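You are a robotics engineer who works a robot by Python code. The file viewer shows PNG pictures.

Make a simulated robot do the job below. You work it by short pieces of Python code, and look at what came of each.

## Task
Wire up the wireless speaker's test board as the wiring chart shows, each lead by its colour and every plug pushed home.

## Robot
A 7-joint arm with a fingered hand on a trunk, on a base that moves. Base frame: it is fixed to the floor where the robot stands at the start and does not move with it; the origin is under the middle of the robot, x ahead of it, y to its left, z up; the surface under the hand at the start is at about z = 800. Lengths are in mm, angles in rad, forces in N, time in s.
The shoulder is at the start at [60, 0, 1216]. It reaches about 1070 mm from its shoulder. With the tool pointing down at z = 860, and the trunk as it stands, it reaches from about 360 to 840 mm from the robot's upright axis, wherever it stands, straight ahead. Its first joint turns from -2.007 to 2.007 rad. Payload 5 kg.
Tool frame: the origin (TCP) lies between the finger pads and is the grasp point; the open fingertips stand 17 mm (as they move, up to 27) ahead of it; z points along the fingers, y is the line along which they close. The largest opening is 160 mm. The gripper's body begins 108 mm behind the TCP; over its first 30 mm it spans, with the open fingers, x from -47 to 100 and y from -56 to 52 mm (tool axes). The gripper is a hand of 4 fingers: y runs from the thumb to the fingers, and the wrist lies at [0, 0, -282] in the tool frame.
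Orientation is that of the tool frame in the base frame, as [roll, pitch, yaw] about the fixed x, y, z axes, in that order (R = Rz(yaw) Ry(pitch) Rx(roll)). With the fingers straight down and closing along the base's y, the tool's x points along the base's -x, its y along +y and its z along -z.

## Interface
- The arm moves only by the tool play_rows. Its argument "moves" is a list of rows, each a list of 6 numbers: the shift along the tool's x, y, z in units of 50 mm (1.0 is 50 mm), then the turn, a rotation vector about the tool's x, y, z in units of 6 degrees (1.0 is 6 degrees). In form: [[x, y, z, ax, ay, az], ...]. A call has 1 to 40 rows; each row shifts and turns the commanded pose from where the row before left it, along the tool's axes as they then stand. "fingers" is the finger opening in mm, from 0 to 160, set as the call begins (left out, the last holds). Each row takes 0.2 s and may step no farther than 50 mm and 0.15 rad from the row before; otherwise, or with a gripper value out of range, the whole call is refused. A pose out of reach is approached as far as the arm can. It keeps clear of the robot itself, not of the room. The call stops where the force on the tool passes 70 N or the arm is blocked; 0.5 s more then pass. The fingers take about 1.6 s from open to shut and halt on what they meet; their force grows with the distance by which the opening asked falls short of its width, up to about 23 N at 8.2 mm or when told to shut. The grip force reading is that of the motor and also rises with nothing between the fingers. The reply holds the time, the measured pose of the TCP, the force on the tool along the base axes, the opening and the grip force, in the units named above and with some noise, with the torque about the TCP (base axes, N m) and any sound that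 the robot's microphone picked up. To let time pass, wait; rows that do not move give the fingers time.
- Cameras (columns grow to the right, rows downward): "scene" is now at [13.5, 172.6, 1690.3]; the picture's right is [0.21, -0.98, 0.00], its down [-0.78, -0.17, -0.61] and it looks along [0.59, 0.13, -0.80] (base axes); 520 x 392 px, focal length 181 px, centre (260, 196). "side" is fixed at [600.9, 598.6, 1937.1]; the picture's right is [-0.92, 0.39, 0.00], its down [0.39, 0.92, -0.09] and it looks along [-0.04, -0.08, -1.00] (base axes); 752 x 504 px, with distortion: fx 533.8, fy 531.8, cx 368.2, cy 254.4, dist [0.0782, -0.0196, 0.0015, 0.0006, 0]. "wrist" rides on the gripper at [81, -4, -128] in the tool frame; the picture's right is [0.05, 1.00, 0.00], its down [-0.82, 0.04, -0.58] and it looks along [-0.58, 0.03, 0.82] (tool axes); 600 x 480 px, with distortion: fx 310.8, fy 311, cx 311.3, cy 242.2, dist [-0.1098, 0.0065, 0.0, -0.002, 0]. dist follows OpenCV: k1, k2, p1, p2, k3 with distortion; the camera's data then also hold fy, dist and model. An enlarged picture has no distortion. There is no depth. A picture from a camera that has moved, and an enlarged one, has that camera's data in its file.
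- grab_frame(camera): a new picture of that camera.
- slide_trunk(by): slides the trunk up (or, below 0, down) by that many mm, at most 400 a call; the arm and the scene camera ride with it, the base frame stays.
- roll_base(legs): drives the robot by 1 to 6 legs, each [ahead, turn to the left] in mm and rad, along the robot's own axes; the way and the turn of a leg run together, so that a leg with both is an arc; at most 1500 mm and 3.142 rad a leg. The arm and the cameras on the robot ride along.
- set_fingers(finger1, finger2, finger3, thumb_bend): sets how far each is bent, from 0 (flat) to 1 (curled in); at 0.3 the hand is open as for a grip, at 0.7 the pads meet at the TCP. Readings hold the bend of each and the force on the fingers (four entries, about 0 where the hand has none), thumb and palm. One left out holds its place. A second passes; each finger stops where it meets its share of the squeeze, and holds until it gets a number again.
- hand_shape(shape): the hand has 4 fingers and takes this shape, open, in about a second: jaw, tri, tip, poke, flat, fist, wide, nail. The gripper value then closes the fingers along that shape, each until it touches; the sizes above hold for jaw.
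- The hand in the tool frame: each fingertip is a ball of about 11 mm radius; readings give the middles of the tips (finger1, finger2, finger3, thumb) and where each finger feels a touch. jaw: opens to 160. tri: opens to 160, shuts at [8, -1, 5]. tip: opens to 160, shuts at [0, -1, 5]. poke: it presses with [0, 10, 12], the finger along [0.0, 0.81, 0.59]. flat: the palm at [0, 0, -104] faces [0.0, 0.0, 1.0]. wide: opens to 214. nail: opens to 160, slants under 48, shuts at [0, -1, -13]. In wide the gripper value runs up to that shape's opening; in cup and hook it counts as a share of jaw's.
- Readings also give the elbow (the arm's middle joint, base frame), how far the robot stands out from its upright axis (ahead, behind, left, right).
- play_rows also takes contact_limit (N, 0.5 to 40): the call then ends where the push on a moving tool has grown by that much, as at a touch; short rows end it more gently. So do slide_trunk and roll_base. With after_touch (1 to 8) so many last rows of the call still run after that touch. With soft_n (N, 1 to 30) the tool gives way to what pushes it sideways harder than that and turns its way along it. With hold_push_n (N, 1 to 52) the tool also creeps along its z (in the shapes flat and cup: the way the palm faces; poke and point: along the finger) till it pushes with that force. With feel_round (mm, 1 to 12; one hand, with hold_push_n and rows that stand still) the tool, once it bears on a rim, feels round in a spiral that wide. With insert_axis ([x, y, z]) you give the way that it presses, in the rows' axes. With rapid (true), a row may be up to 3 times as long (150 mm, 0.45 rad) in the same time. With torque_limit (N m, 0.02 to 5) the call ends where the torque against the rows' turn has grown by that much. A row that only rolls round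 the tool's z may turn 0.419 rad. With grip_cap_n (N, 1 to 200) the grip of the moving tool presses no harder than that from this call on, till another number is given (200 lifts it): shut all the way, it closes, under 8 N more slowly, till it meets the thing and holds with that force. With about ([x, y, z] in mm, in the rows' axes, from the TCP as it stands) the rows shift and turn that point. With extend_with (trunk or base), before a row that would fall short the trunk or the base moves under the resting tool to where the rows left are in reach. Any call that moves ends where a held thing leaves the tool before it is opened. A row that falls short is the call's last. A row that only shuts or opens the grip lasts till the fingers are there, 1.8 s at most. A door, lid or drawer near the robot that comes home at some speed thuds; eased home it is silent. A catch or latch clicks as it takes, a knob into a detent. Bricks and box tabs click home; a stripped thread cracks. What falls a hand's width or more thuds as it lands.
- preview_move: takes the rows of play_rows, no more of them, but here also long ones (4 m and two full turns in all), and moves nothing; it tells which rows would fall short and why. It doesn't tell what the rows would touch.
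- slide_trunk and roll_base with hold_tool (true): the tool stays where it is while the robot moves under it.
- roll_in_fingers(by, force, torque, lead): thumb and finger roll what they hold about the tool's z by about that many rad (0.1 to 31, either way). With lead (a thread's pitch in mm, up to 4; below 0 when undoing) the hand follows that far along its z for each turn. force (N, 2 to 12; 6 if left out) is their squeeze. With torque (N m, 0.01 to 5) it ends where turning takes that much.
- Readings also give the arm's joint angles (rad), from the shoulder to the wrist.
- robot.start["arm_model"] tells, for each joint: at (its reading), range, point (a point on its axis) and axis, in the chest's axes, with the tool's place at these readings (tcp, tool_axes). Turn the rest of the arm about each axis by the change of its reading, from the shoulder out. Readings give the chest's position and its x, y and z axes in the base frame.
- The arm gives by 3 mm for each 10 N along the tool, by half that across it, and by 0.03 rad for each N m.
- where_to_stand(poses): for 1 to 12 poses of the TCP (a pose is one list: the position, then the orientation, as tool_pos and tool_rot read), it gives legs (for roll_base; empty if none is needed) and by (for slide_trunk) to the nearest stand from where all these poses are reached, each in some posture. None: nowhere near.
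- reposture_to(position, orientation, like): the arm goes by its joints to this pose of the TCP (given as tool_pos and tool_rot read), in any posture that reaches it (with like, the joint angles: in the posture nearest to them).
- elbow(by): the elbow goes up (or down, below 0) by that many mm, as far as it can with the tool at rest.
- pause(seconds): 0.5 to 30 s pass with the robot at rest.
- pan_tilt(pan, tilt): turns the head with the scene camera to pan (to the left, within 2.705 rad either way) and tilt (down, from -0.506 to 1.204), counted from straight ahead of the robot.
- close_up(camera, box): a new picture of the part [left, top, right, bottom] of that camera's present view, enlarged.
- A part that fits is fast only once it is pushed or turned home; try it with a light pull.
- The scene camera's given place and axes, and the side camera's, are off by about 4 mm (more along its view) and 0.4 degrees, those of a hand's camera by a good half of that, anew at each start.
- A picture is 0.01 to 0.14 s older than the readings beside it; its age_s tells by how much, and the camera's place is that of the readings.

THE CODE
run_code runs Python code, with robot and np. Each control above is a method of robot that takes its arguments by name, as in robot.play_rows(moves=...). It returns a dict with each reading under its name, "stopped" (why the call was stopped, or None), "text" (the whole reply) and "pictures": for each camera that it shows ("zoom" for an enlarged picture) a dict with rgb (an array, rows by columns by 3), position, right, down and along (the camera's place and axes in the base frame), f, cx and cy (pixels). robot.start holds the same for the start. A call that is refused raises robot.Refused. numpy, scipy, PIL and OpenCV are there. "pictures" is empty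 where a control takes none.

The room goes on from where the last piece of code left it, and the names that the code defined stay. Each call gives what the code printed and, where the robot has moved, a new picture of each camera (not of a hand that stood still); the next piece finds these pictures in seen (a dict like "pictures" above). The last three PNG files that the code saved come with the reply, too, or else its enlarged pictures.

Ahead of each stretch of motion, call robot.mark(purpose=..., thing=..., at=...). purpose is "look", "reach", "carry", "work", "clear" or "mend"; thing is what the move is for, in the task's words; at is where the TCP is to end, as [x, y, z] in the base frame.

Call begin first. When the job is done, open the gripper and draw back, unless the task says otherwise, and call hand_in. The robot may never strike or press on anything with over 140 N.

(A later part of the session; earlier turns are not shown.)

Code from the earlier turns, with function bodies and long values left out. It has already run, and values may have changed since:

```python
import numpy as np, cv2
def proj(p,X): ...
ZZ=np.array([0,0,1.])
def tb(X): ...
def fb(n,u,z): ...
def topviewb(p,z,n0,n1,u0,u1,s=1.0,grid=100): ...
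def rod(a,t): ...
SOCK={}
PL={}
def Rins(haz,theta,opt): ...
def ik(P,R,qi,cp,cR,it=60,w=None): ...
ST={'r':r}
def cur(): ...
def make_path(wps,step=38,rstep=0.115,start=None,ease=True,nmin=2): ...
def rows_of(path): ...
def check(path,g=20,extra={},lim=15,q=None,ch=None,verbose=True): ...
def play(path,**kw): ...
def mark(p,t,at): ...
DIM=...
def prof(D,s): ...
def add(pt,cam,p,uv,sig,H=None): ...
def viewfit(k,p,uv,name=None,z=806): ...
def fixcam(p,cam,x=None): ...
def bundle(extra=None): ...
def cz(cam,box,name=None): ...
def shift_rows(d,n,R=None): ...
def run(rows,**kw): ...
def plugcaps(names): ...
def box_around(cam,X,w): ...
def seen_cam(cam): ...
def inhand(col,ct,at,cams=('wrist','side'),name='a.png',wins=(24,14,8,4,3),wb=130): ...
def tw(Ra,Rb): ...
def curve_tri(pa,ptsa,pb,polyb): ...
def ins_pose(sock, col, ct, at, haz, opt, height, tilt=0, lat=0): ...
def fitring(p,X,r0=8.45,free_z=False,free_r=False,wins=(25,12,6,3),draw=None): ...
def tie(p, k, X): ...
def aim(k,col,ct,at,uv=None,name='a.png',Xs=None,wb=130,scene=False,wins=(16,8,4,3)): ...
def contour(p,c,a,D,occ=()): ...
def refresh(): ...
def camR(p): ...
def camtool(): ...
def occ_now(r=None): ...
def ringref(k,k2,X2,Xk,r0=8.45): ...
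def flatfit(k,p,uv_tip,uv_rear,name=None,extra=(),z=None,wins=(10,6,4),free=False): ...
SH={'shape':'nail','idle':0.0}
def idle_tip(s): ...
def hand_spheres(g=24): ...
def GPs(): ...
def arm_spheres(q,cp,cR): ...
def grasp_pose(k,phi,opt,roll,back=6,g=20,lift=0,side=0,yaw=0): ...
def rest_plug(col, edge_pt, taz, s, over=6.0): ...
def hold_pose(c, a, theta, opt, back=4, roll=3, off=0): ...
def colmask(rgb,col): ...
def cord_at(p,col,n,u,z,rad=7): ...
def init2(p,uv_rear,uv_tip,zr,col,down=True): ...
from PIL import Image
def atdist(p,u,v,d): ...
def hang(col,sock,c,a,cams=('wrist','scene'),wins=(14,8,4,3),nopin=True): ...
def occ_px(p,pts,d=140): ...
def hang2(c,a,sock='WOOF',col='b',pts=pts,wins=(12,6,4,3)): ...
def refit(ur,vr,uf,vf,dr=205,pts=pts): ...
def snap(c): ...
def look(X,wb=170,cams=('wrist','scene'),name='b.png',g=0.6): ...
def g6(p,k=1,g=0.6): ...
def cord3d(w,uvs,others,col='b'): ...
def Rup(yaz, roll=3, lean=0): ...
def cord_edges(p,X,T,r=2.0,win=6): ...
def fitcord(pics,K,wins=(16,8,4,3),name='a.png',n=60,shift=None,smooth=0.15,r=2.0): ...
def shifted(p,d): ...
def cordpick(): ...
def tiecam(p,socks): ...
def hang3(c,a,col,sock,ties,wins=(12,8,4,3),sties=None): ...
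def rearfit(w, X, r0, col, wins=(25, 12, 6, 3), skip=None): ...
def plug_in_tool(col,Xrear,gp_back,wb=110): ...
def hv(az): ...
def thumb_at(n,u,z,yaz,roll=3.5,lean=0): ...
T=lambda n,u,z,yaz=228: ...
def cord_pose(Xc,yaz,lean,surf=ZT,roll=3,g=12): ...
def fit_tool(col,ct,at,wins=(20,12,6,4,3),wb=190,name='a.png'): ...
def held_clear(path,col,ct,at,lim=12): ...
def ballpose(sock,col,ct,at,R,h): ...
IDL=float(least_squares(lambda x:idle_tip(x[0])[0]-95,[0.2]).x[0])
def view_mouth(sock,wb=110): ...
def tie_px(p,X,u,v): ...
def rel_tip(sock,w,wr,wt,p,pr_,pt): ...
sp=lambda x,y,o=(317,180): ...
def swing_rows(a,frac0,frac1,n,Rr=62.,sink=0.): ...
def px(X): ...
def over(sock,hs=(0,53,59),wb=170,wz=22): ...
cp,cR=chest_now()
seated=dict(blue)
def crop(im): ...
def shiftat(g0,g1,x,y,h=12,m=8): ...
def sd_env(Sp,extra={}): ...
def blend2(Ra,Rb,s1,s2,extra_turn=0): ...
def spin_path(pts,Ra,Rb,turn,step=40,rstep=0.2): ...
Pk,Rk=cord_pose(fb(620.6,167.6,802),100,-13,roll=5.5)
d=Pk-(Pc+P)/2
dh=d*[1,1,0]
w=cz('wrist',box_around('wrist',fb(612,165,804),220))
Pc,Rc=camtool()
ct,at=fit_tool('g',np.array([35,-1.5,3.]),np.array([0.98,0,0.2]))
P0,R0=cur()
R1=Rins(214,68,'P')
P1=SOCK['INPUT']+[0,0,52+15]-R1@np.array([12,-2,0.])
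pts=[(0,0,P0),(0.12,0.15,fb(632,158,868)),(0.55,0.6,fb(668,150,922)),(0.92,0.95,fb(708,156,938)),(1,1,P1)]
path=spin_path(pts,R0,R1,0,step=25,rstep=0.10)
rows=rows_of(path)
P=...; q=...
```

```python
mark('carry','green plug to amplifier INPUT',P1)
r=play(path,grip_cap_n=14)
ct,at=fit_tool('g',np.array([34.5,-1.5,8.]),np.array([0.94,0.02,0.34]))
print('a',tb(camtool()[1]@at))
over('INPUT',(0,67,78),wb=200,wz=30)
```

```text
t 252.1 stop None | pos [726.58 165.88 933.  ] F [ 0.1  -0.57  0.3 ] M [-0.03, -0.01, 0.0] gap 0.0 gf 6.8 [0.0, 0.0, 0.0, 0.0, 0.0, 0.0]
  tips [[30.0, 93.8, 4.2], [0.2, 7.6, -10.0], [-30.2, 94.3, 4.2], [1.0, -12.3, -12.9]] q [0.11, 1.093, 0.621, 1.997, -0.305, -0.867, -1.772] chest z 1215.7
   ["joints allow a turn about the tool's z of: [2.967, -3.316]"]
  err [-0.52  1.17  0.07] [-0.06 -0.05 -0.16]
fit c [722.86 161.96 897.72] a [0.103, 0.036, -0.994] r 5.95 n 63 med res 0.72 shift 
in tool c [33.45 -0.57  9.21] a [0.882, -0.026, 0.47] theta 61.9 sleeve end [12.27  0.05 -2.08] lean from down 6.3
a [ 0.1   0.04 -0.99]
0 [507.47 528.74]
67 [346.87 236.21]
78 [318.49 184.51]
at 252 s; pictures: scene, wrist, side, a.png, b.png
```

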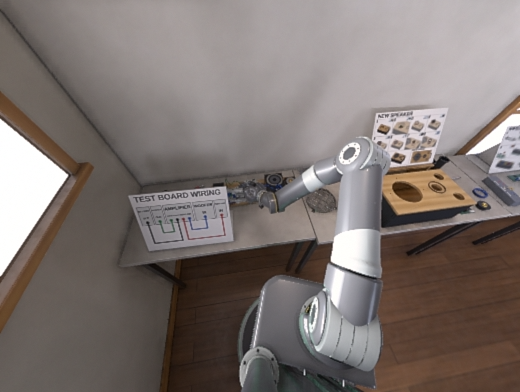

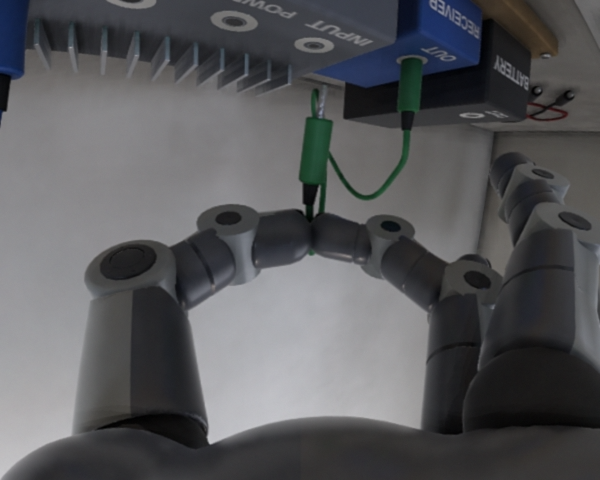

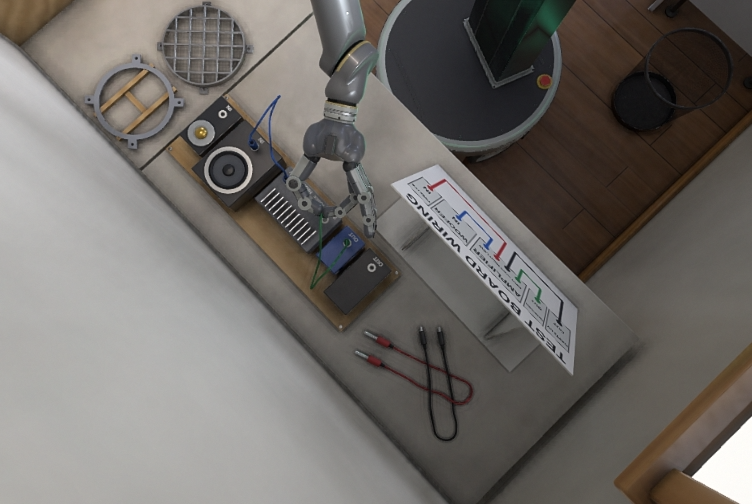

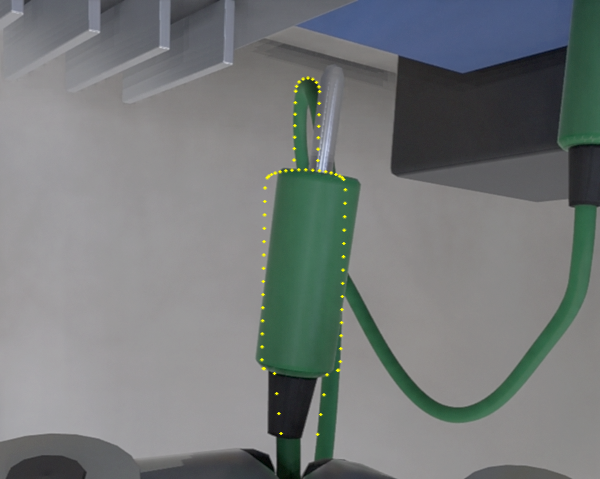

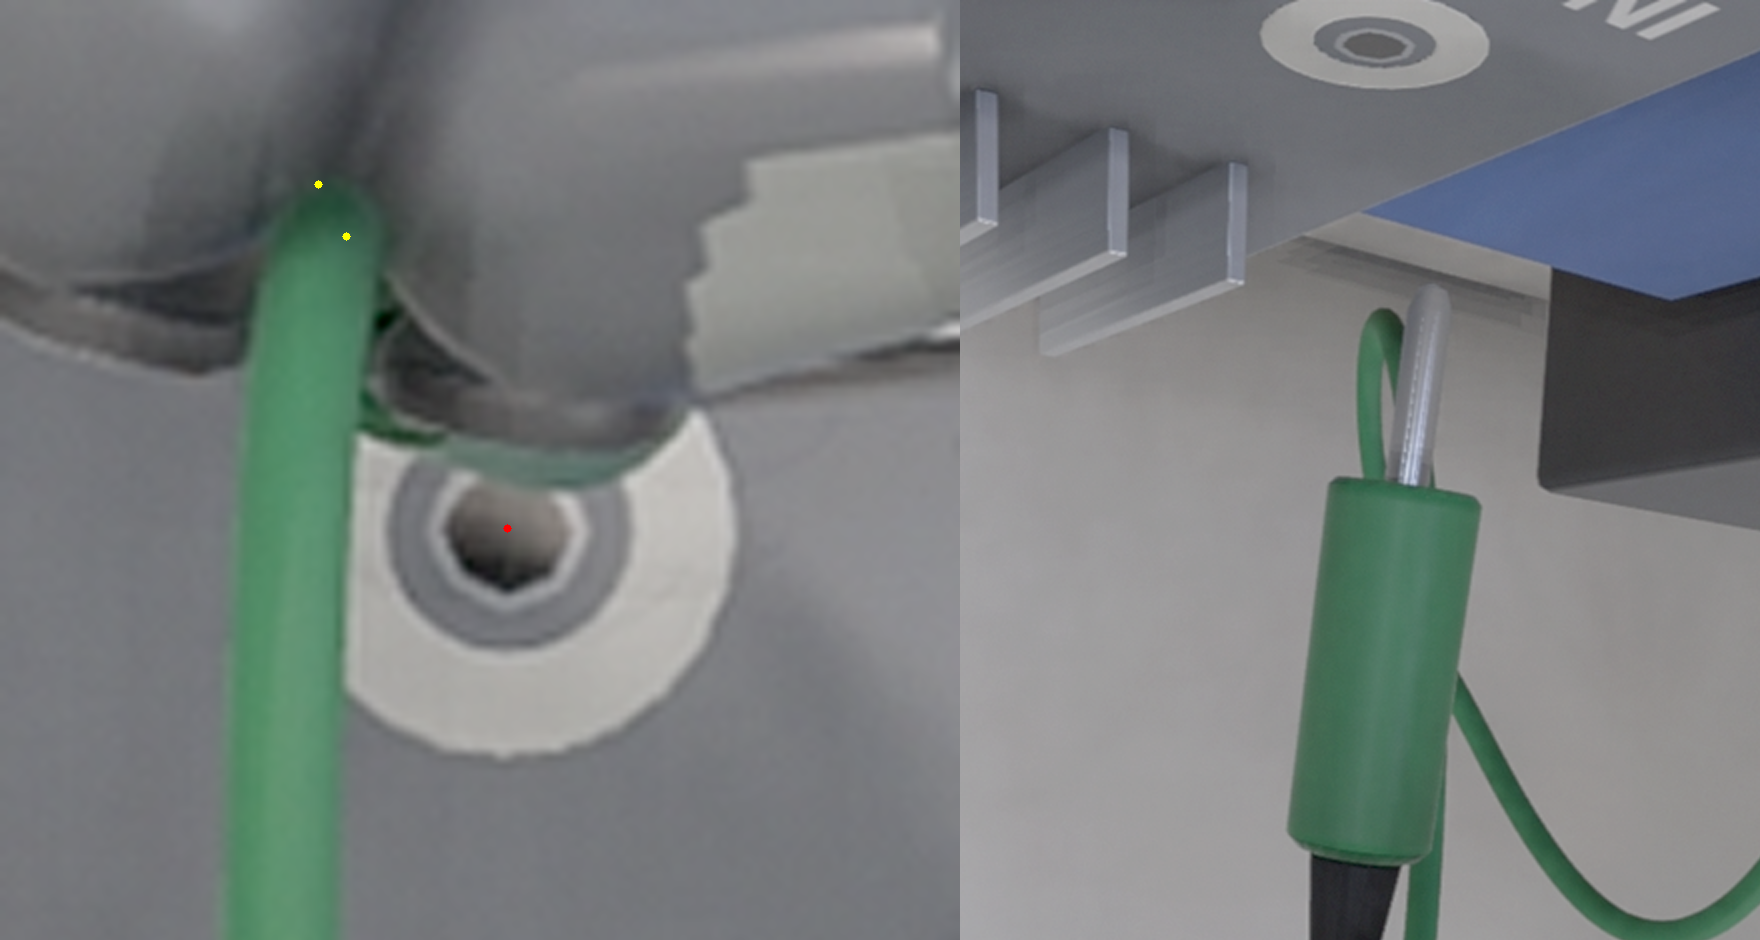

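```python
ct,at=fit_tool('g',np.array([34.,0.3,8.]),np.array([0.9,0.1,0.42]),wins=(6,4,3,3))
Pc,Rc=camtool();a=Rc@at;tip=Pc+Rc@ct+28*a;print('a',tb(a),'tip-sock',tb(tip-SOCK['INPUT']))
w=cz('wrist',box_around('wrist',SOCK['INPUT']+[0,0,22],150));X,rr,n,rs=fitring(w,SOCK['INPUT']);print('ring',tb(X-SOCK['INPUT']),rr,n,rs,'tip-ring',tb(tip-X))
s=cz('scene',box_around('scene',SOCK['INPUT']+[0,0,30],45));Image.fromarray(g6(s,2)).save('s.png');Image.fromarray(g6(w,2)).save('b.png');ST['pics']=[w,s]
```

```text
fit c [721.1  161.32 897.56] a [-0.104, 0.026, -0.994] r 5.96 n 93 med res 0.28 shift 
in tool c [34.28 -0.12  7.57] a [0.949, 0.082, 0.306] theta 72.1 sleeve end [11.51 -2.08  0.24] lean from down 6.2
a [-0.1   0.03 -0.99] tip-sock [-6.31  1.49 14.92]
ring [-5.54 -4.67 -0.  ] 8.433416064521099 41 0.2499335751706976 tip-ring [-0.77  6.16 14.93]
at 252 s; pictures: a.png, s.png, b.png
```

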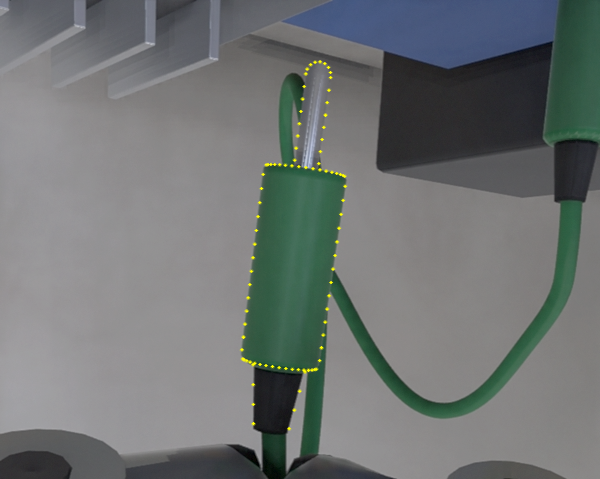

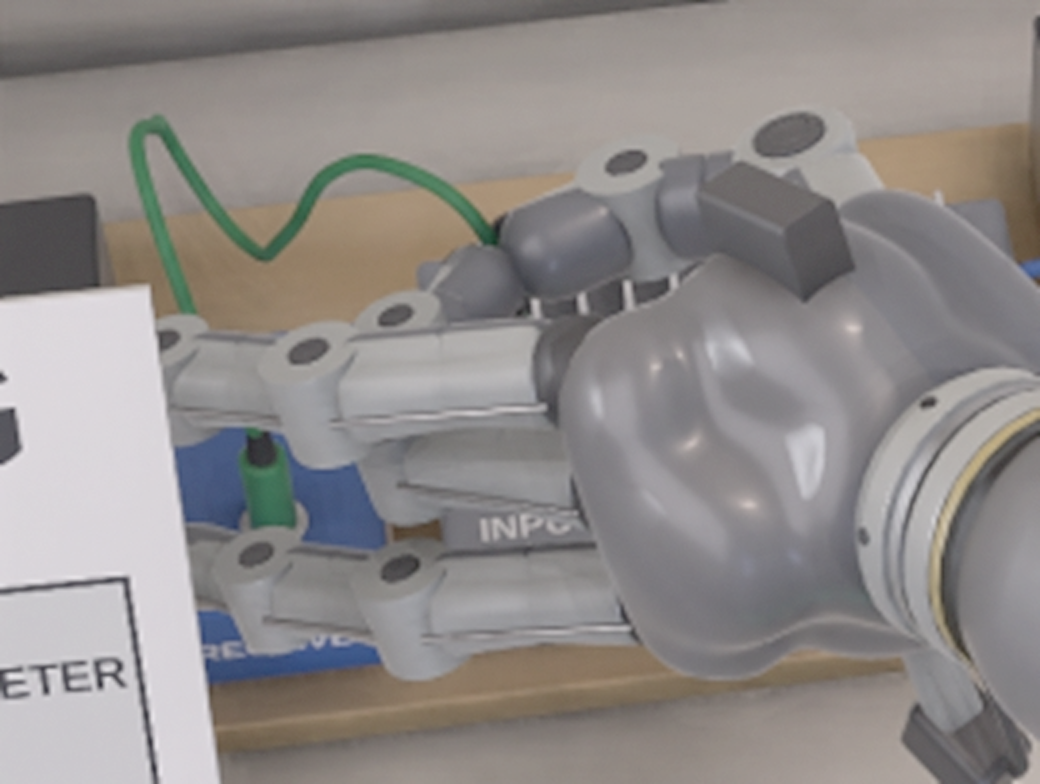

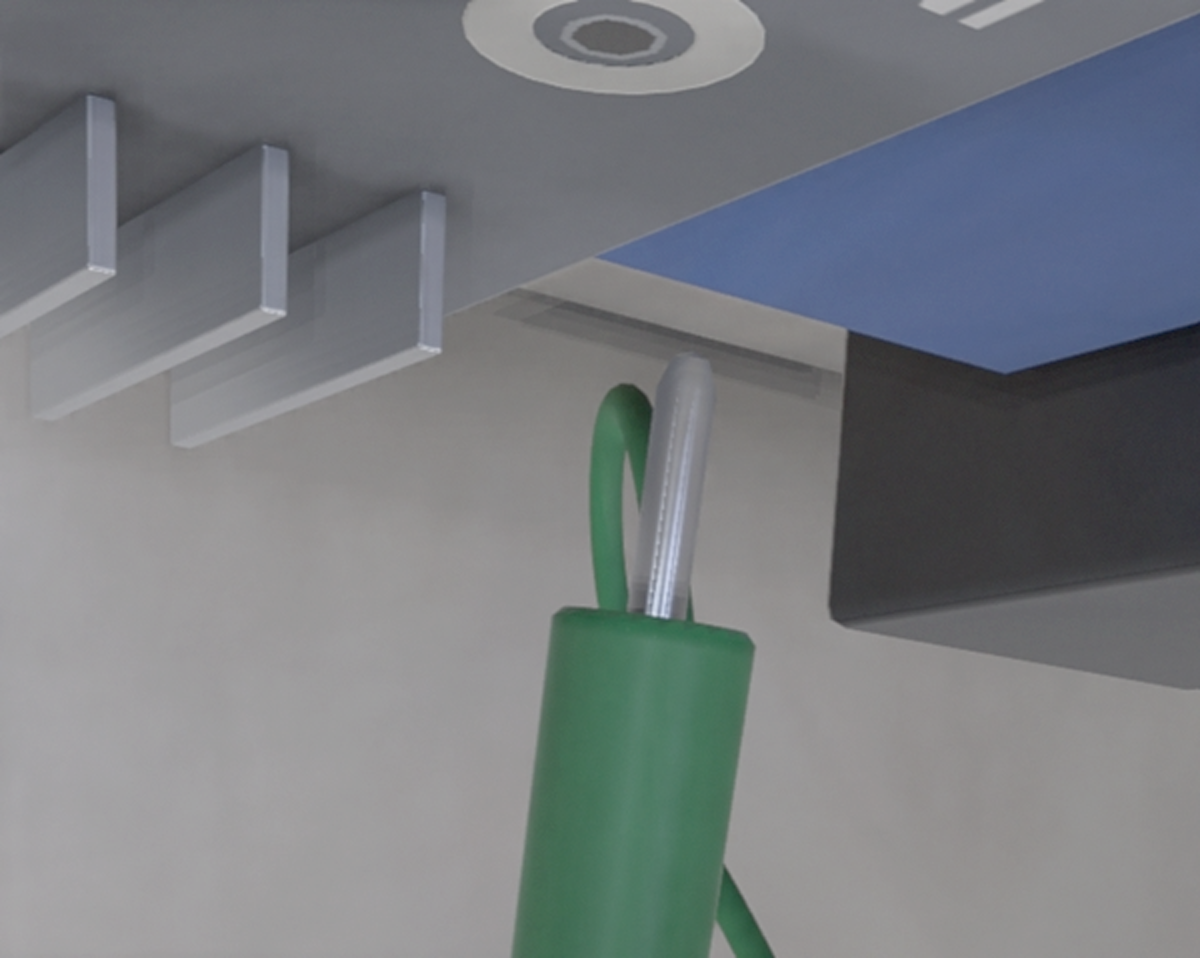

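```python
def straighten(a,tip_off,h,gain=1.0,tipt=None):
    # tip_off: tip minus socket now; returns the path that stands the plug upright with its tip h over the mouth
    P,R=cur();ax=np.cross(a,-ZZ);an=np.arcsin(np.linalg.norm(ax))*gain;Q=rod(ax/np.linalg.norm(ax),an)
    v=R@tipt;P1=P+v-Q@v-tip_off+ZZ*h
    return make_path([(P1,Q@R)],step=6,rstep=0.03)
tipt=ct+28*at
path=straighten(a,fb(-6.4,1.4,16.4),3.0,1.1,tipt);check(path,g=0,extra=seated,lim=20)
r=play(path)
ct,at=fit_tool('g',ct,at,wins=(6,4,3,3));Pc,Rc=camtool();a=Rc@at;tip=Pc+Rc@ct+28*a;print('a',tb(a),'tip-sock',tb(tip-SOCK['INPUT']))
over('INPUT',(0,17,55,66),wb=120,wz=12)
```

```text
rows 6 q end [ 0.1   1.17  0.6   1.99 -0.27 -1.04 -1.84] 
 near: []
t 253.6 stop None | pos [724.78 167.63 919.7 ] F [-0.14 -0.37  0.5 ] M [0.01, -0.02, 0.0] gap 0.0 gf 6.3 [0.0, 0.0, 0.0, 0.0, 0.1, 0.0]
  tips [[30.0, 93.8, 4.2], [0.2, 7.6, -10.0], [-30.2, 94.3, 4.2], [1.0, -12.3, -12.9]] q [0.093, 1.168, 0.595, 1.986, -0.278, -1.03, -1.833] chest z 1215.7
   ["joints allow a turn about the tool's z of: [2.618, -3.142]"]
  err [-1.    1.38 -0.27] [-0.08  0.14  0.16]
fit c [723.08 162.7  885.16] a [-0.034, -0.013, -0.999] r 5.96 n 91 med res 0.18 shift 
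in tool c [34.39  0.21  7.21] a [0.96, 0.095, 0.265] theta 74.6 sleeve end [11.36 -2.08  0.86] lean from down 2.1
a [-0.03 -0.01 -1.  ] tip-sock [-2.49  1.72  2.38]
0 [507.47 528.74]
17 [468.61 457.94]
55 [377.15 291.36]
66 [349.42 240.86]
at 254 s; pictures: scene, wrist, side, a.png, b.png
```

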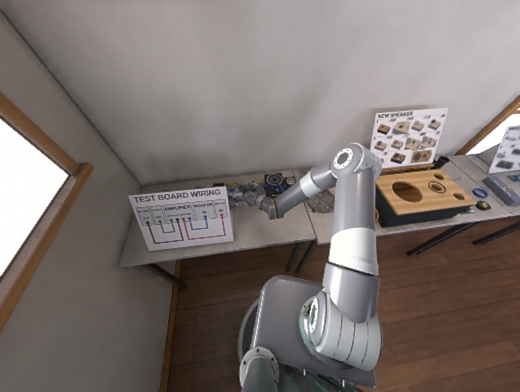

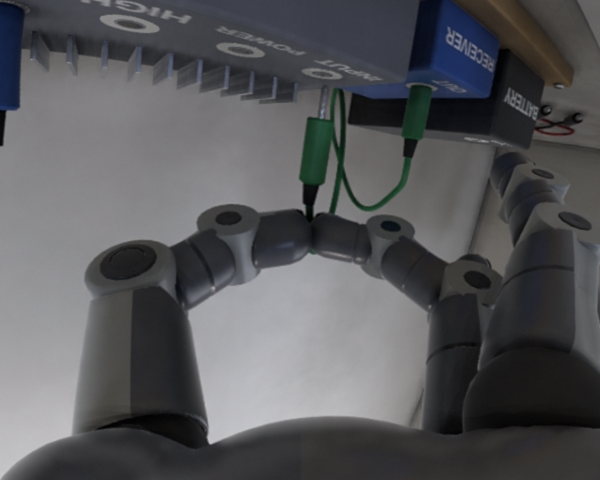

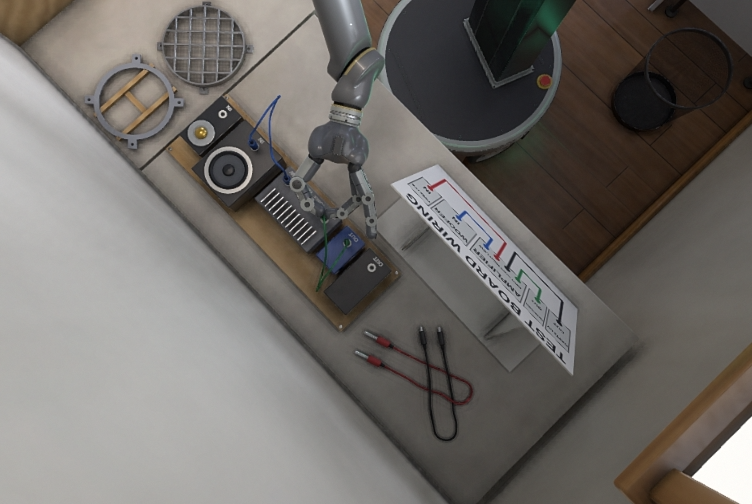

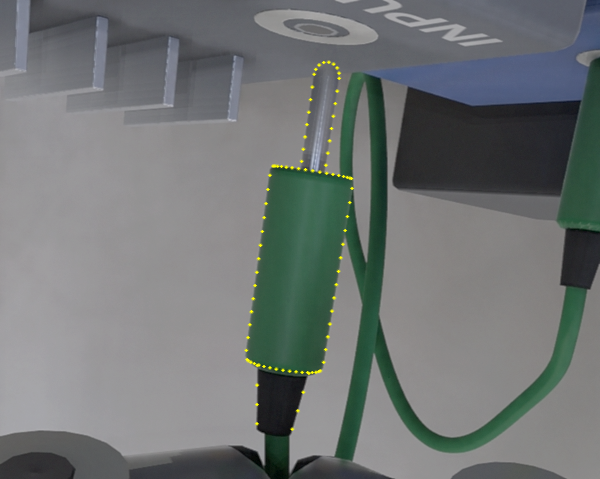

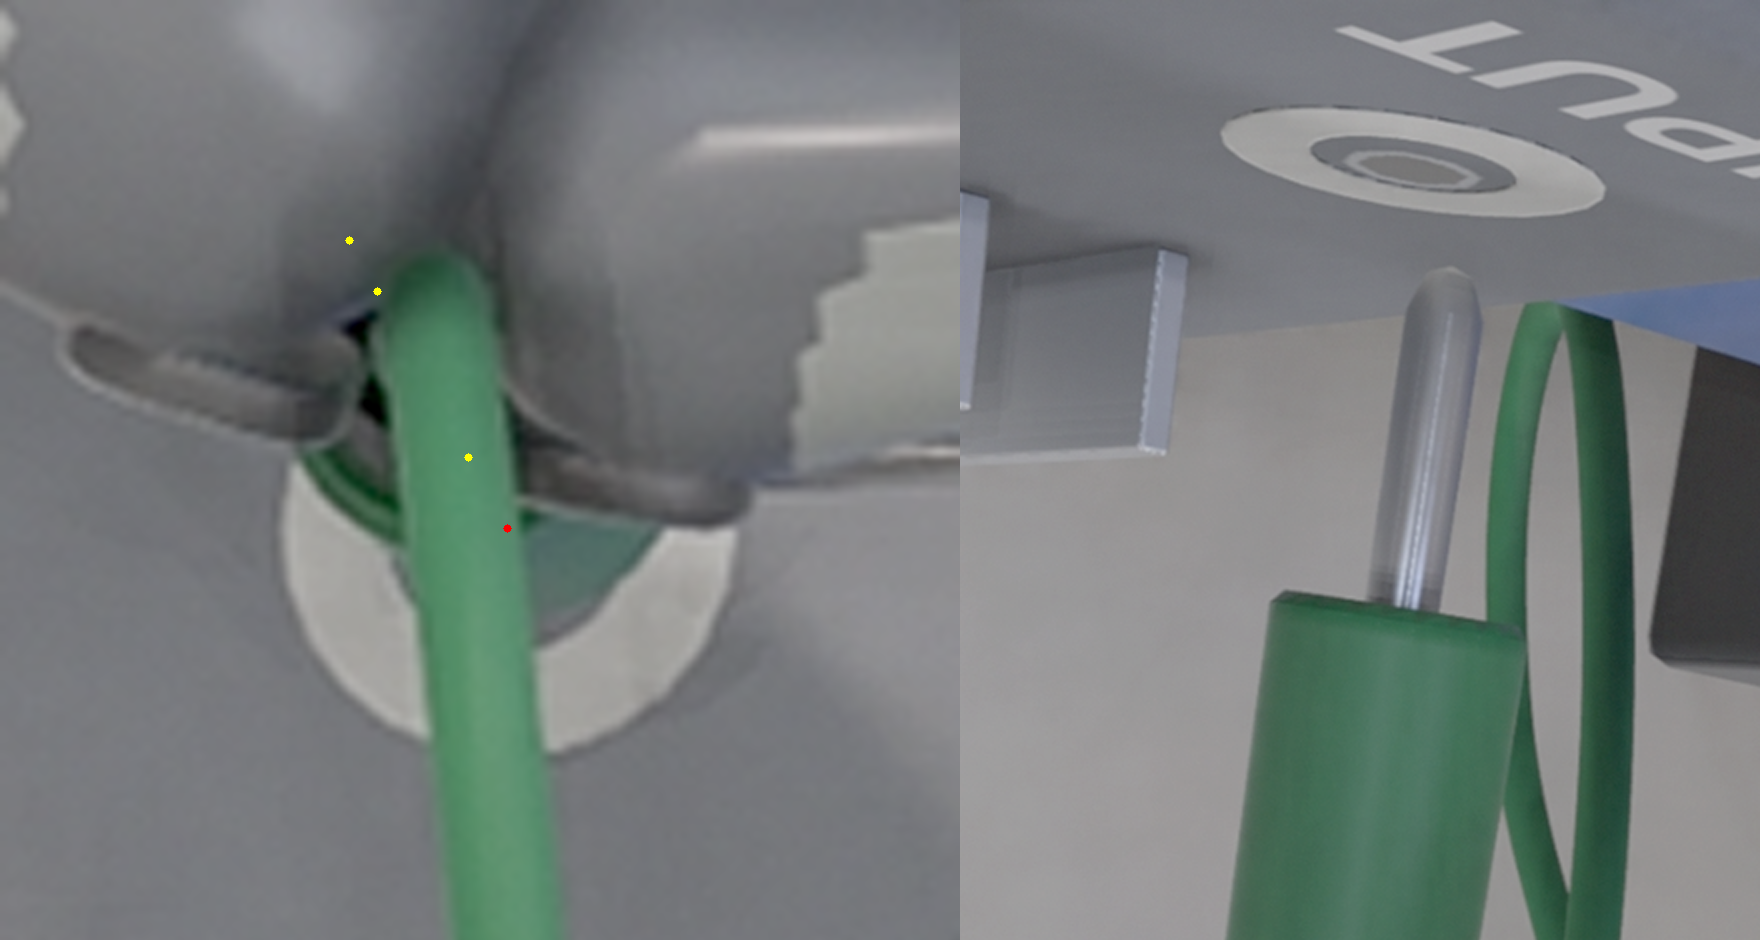

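```python
mark('work','green plug into amplifier INPUT',SOCK['INPUT']+[0,0,46])
r=run(shift_rows(fb(1.8,-1.2,-1.0),1)+[[0]*6]+shift_rows([0,0,-7],4),contact_limit=2.5)
over('INPUT',(0,11,39,59),wb=120,wz=12)
```

```text
t 255.4 stop None | pos [726.16 165.62 912.7 ] F [-0.08  0.35  1.5 ] M [-0.01, 0.04, -0.04] gap 0.0 gf 6.2 [0.0, 0.0, 0.1, 0.0, 0.0, 0.0]
  tips [[30.0, 93.8, 4.2], [0.2, 7.6, -10.0], [-30.2, 94.3, 4.2], [1.0, -12.3, -12.9]] q [0.099, 1.189, 0.6, 1.972, -0.286, -1.026, -1.845] chest z 1215.9
   ["joints allow a turn about the tool's z of: [2.618, -3.142]"]
0 [507.47 528.74]
11 [482.46 483.18]
39 [416.46 362.96]
59 [367.13 273.12]
at 255 s; pictures: scene, wrist, side, b.png
```

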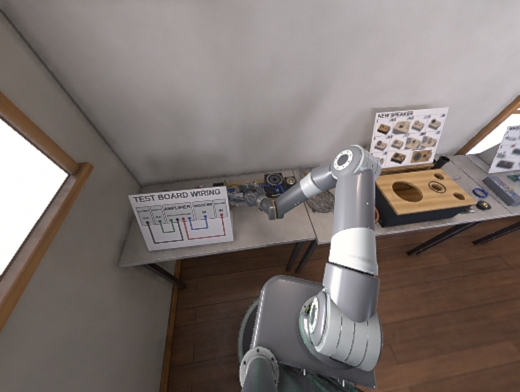

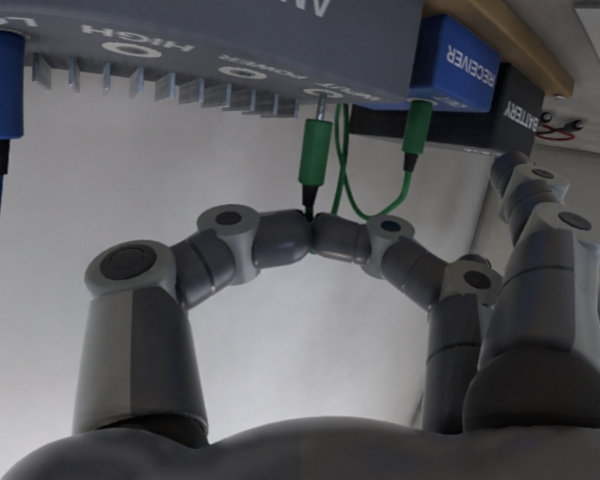

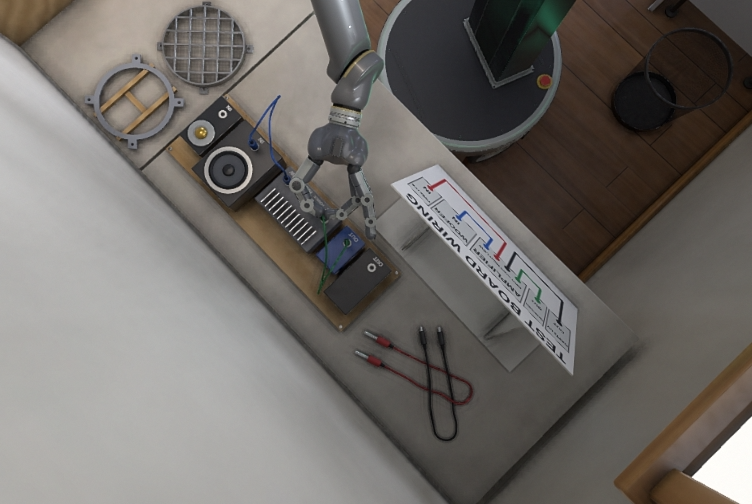

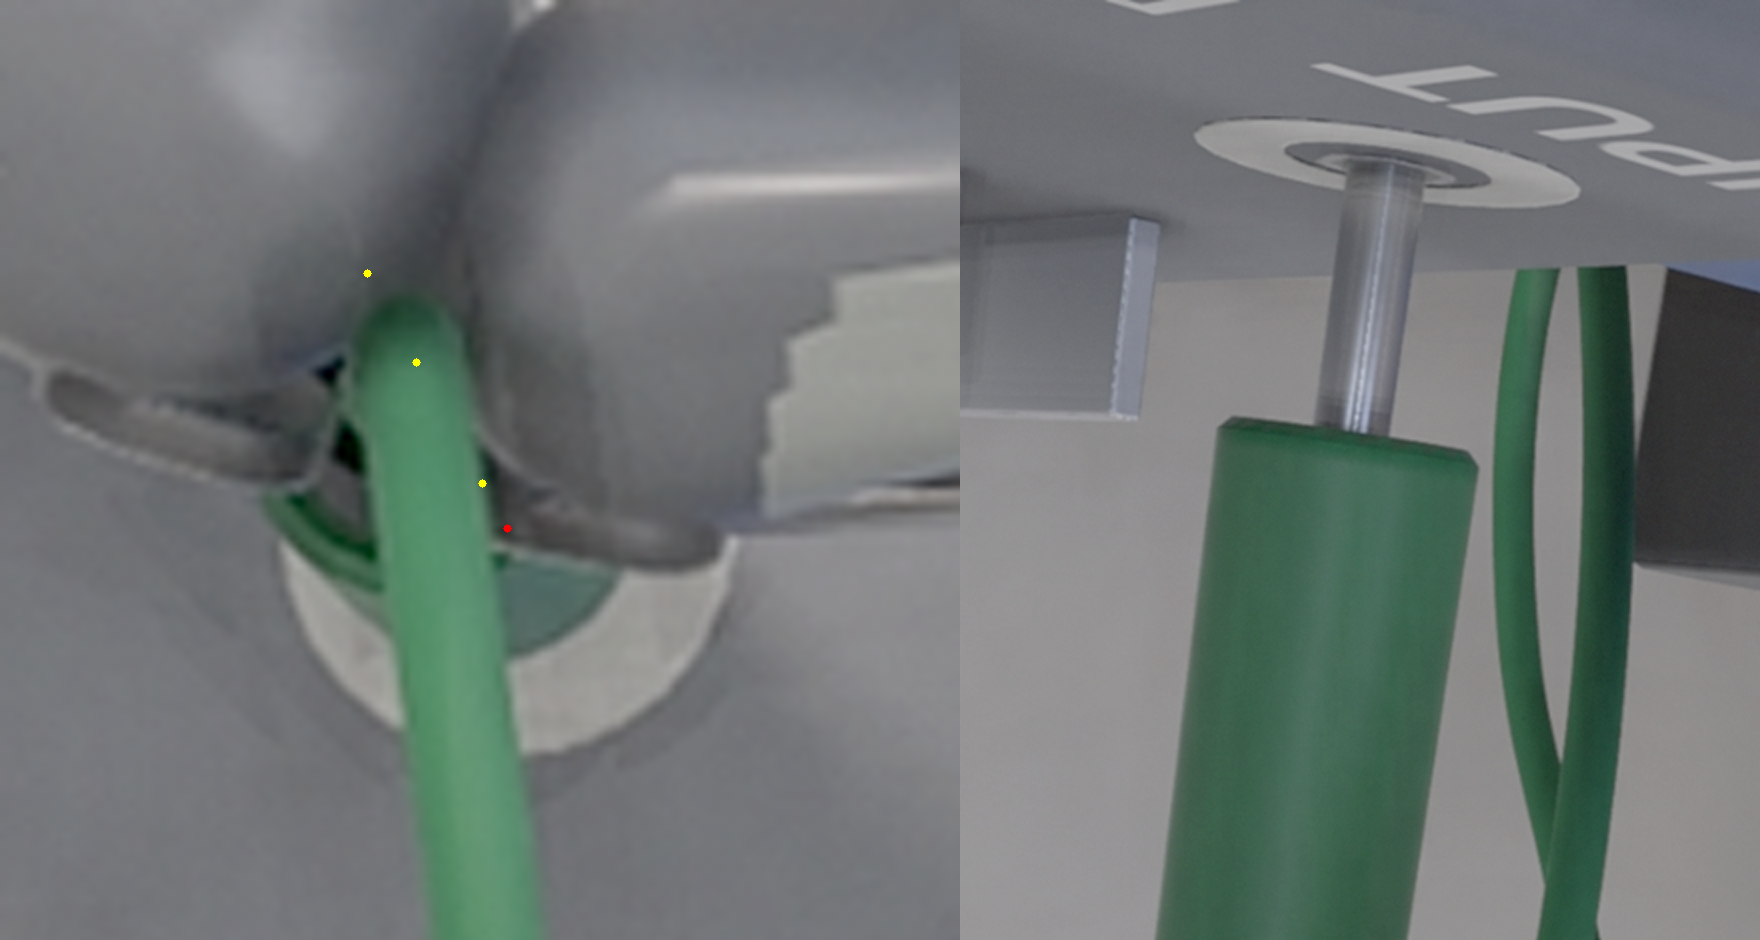

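```python
rows=shift_rows(fb(-1.4,-1.2,-4),2)+shift_rows([0,0,-16],8)
r=run(rows,contact_limit=17,grip_cap_n=22)
over('INPUT',(0,28,38,45),wb=150,wz=16)
```

```text
t 257.8 stop None | pos [726.12 165.52 899.  ] F [-0.54  0.84 16.  ] M [-0.06, -0.01, -0.01] gap 0.0 gf 21.6 [0.0, 0.0, 0.0, 0.1, 7.2, 0.1]
  tips [[30.0, 93.8, 4.2], [0.2, 6.9, -10.9], [-30.2, 94.3, 4.2], [0.1, -11.5, -12.8]] q [0.094, 1.227, 0.585, 1.95, -0.304, -1.049, -1.843] chest z 1215.7
   ['touch: [-, -, -, [7.0, -2.9, -1.1]]', "joints allow a turn about the tool's z of: [2.443, -3.142]", 'heard: snap']
0 [507.47 528.74]
28 [442.8  410.94]
38 [418.87 367.36]
45 [401.86 336.36]
at 258 s; pictures: scene, wrist, side, b.png
```

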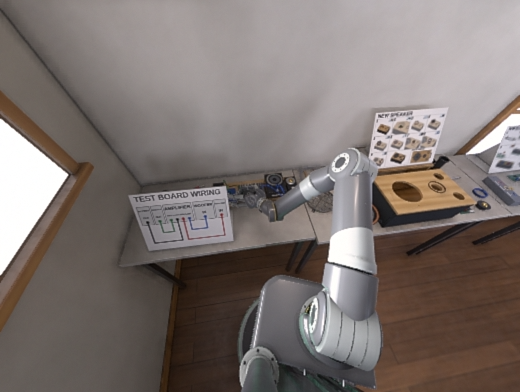

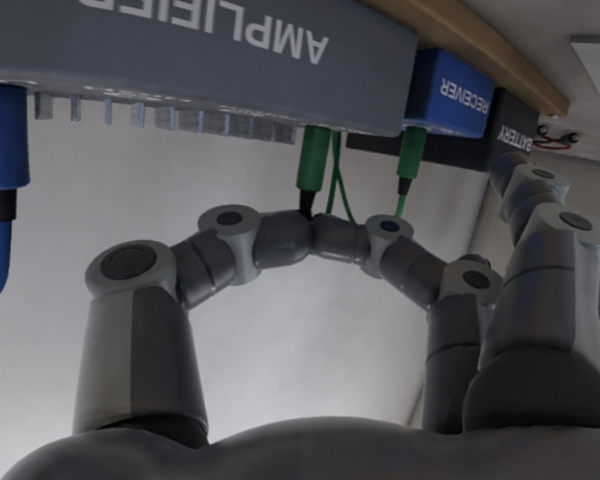

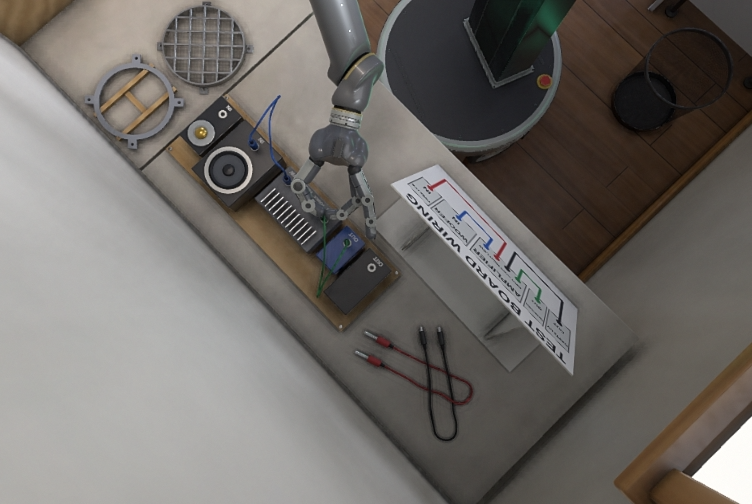

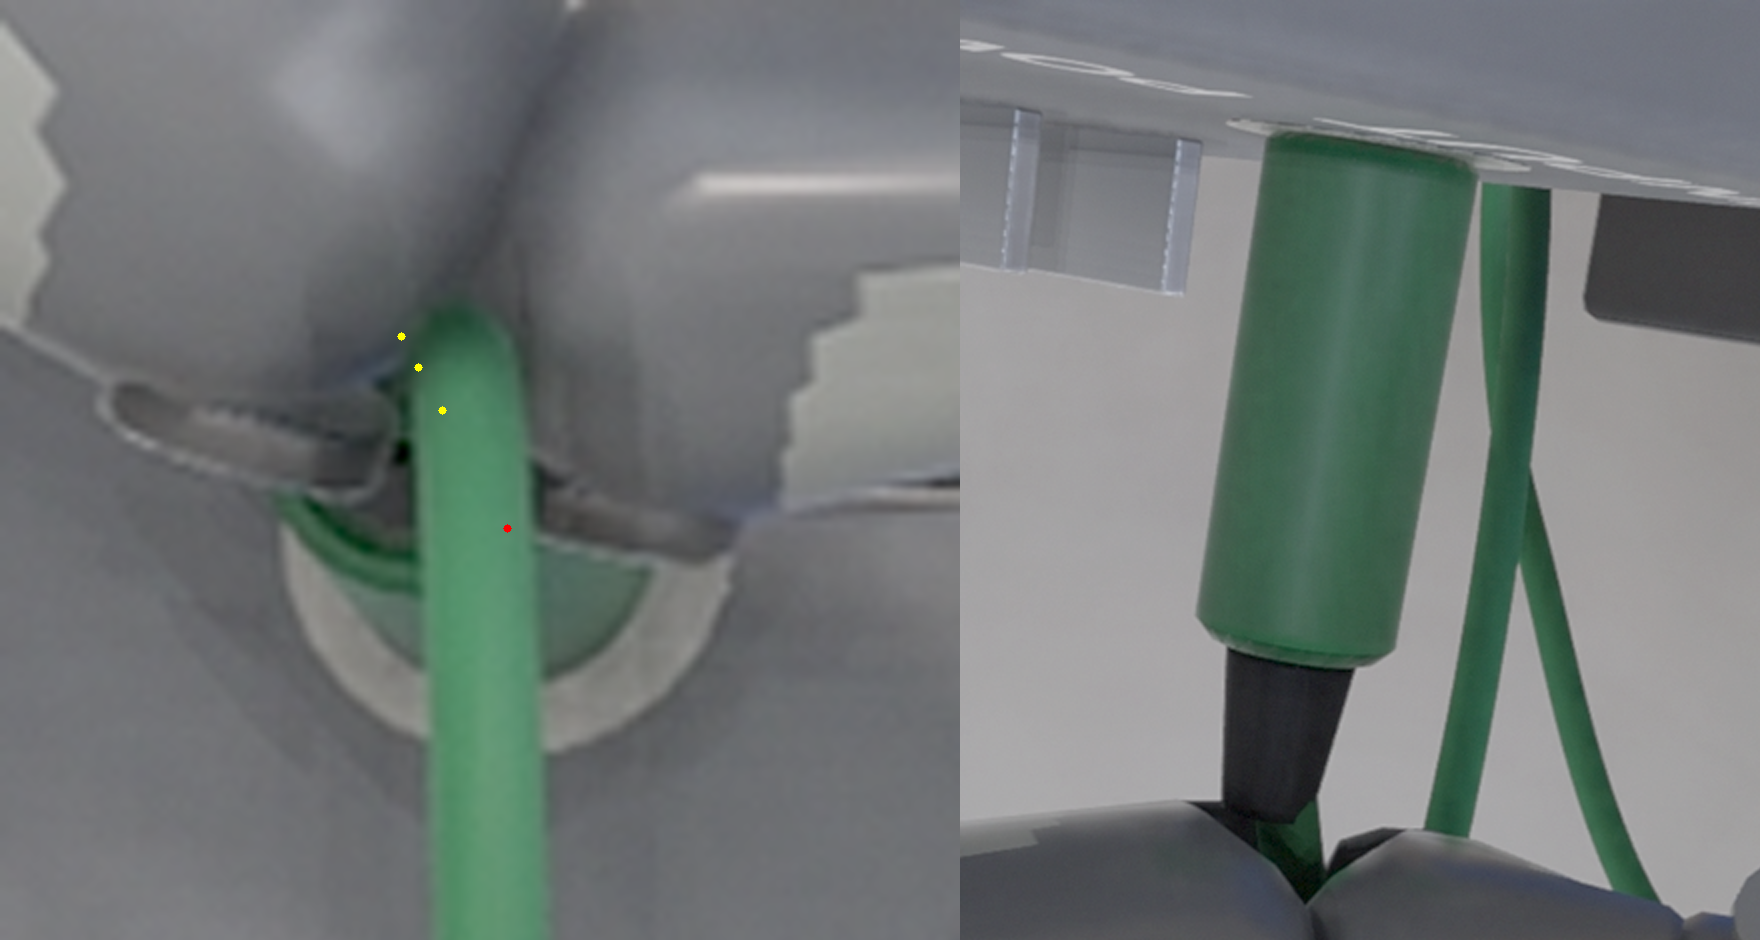

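```python
mark('work','light pull on the green plug in INPUT',cur()[0]+[0,0,4])
r=run(shift_rows(fb(0,0,11),5),contact_limit=19)
over('INPUT',(0,28,38,45),wb=150,wz=16)
```

```text
t 259.6 stop None | pos [725.56 164.88 901.2 ] F [ 0.15 -0.16 -2.  ] M [0.01, 0.03, 0.05] gap 0.0 gf 11.2 [0.2, 0.0, 0.0, 0.1, 0.0, 0.1]
  tips [[30.0, 92.8, 4.6], [0.1, 7.6, -10.4], [-30.2, 92.8, 5.0], [-0.1, -11.5, -13.1]] q [0.096, 1.208, 0.588, 1.963, -0.293, -1.038, -1.84] chest z 1214.7
   ["joints allow a turn about the tool's z of: [2.443, -3.142]"]
0 [507.47 528.74]
28 [442.8  410.94]
38 [418.87 367.36]
45 [401.86 336.36]
at 260 s; pictures: scene, wrist, side, b.png
```

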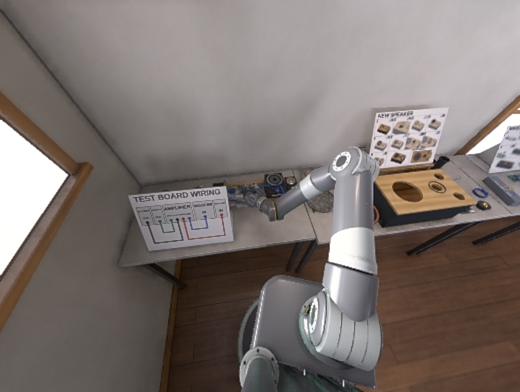

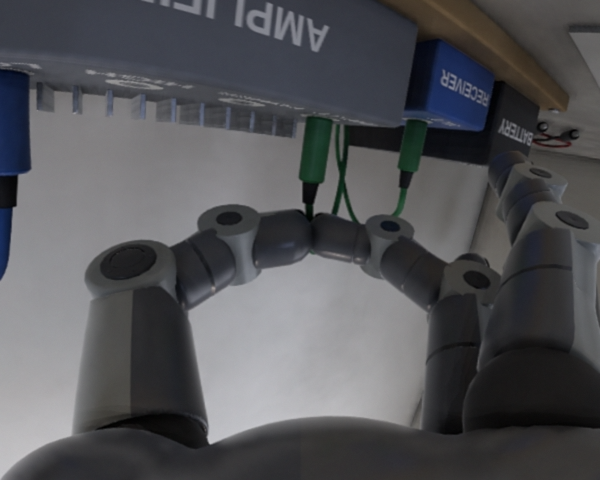

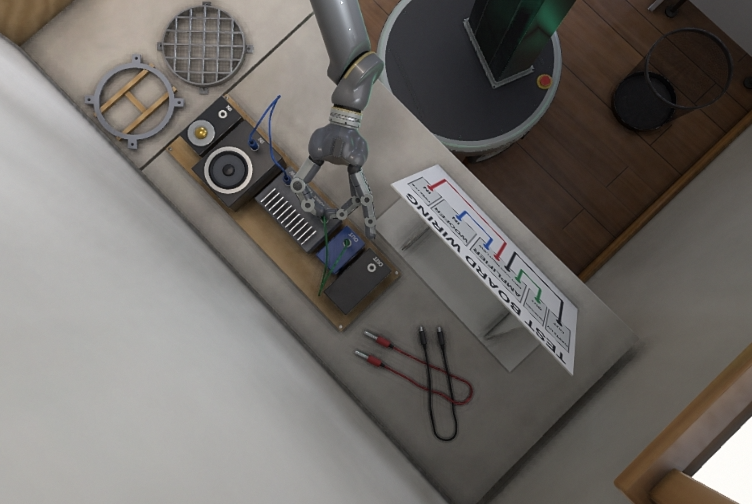

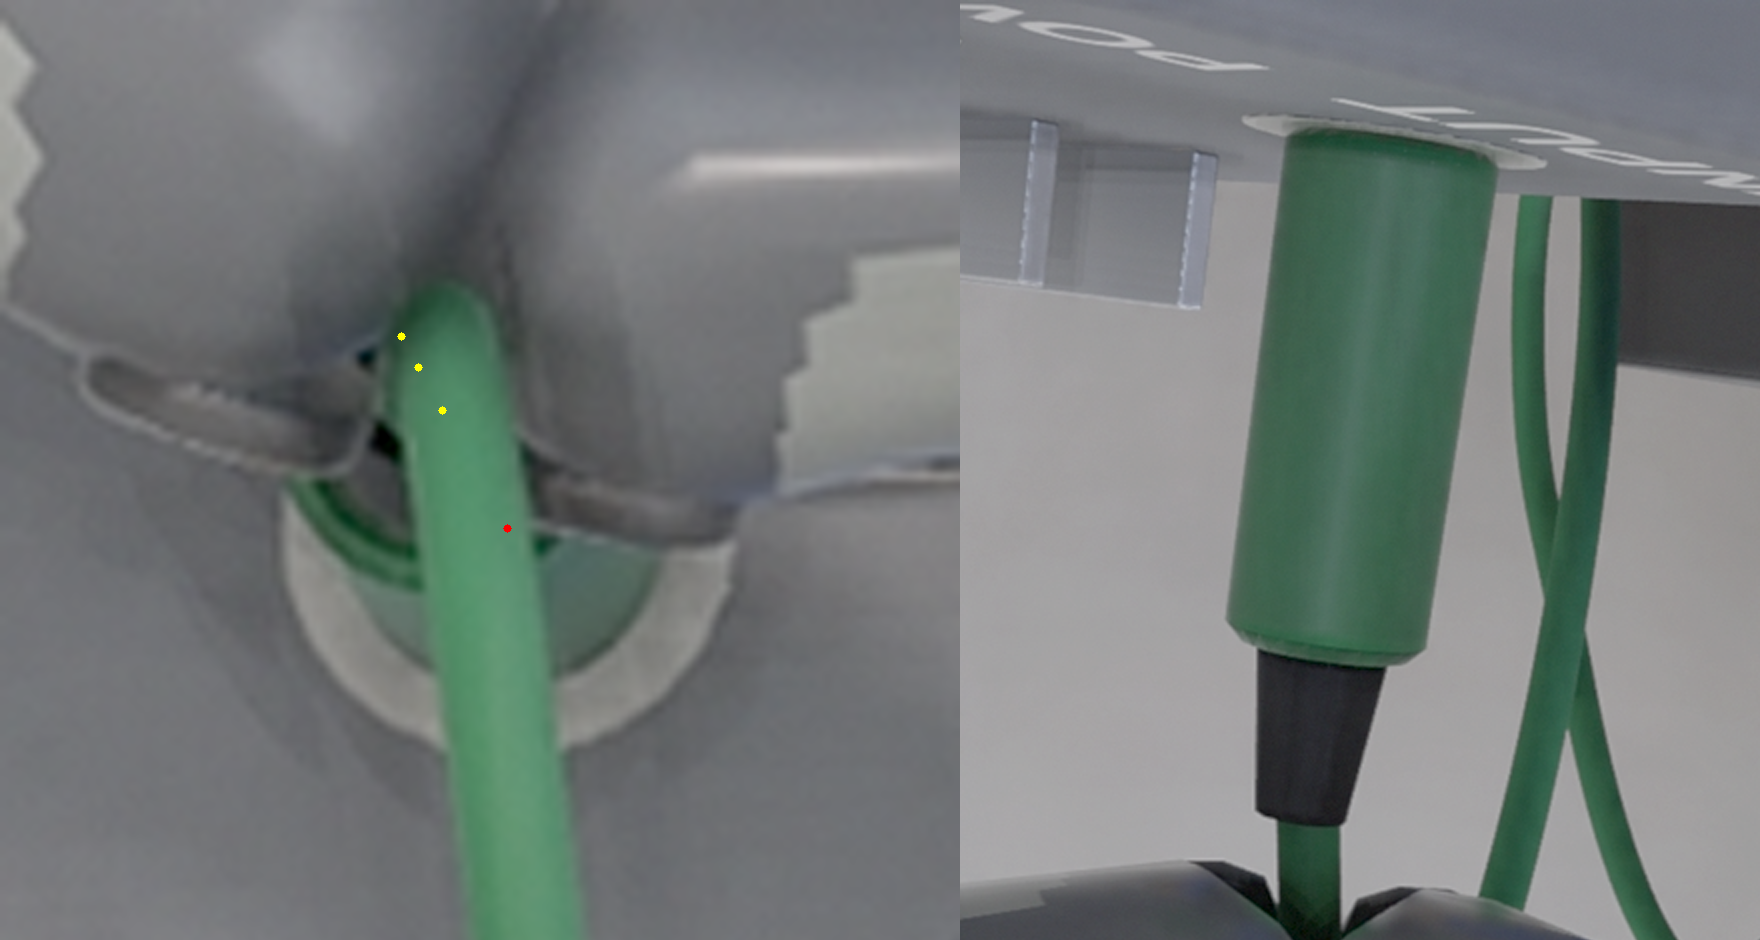

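```python
p=cz('side',box_around('side',fb(790,490,802),200));ST['pics']=[p]
Image.fromarray(topviewb(p,802,600,950,300,750,s=2.6,grid=50)).save('a.png')
Image.fromarray(g6(p,2)).save('b.png')
print({k:(tb(v['c']),round(np.degrees(np.arctan2(*tb(v['t'])[[1,0]]))%360)) for k,v in PL.items() if k[0] in 'kr'});print(DIM)
s=seen['side'];
for z in(0,200,300,400): print(z,proj(s,np.array([0,0,z])))
```

```text
{'r1': (array([812.58, 425.66, 807.09]), 290), 'r2': (array([853.28, 441.3 , 807.09]), 291), 'k1': (array([746.77, 477.26, 805.29]), 236), 'k2': (array([719.89, 503.96, 805.29]), 236)}
{'g': {'r': 5.95, 'L': 28.0, 'pr': 1.75, 'pl': 14.0, 'rr0': 4.0, 'rr1': 2.8, 'rl': 10.0}, 'b': {'r': 7.45, 'L': 28.0, 'pr': 3.17, 'pl': 30.0, 'rr0': 4.0, 'rr1': 2.8, 'rl': 10.0}, 'k': {'r': 5.7, 'L': 28.0, 'pr': 2.75, 'pl': 9.5, 'rr0': 3.7, 'rr1': 2.6, 'rl': 10.0}, 'r': {'r': 7.45, 'L': 28.0, 'pr': 3.17, 'pl': 30.0, 'rr0': 4.0, 'rr1': 2.8, 'rl': 10.0}}
0 [453.32  90.55]
200 [462.97  66.69]
300 [468.68  52.58]
400 [475.13  36.65]
at 260 s; pictures: a.png, b.png
```

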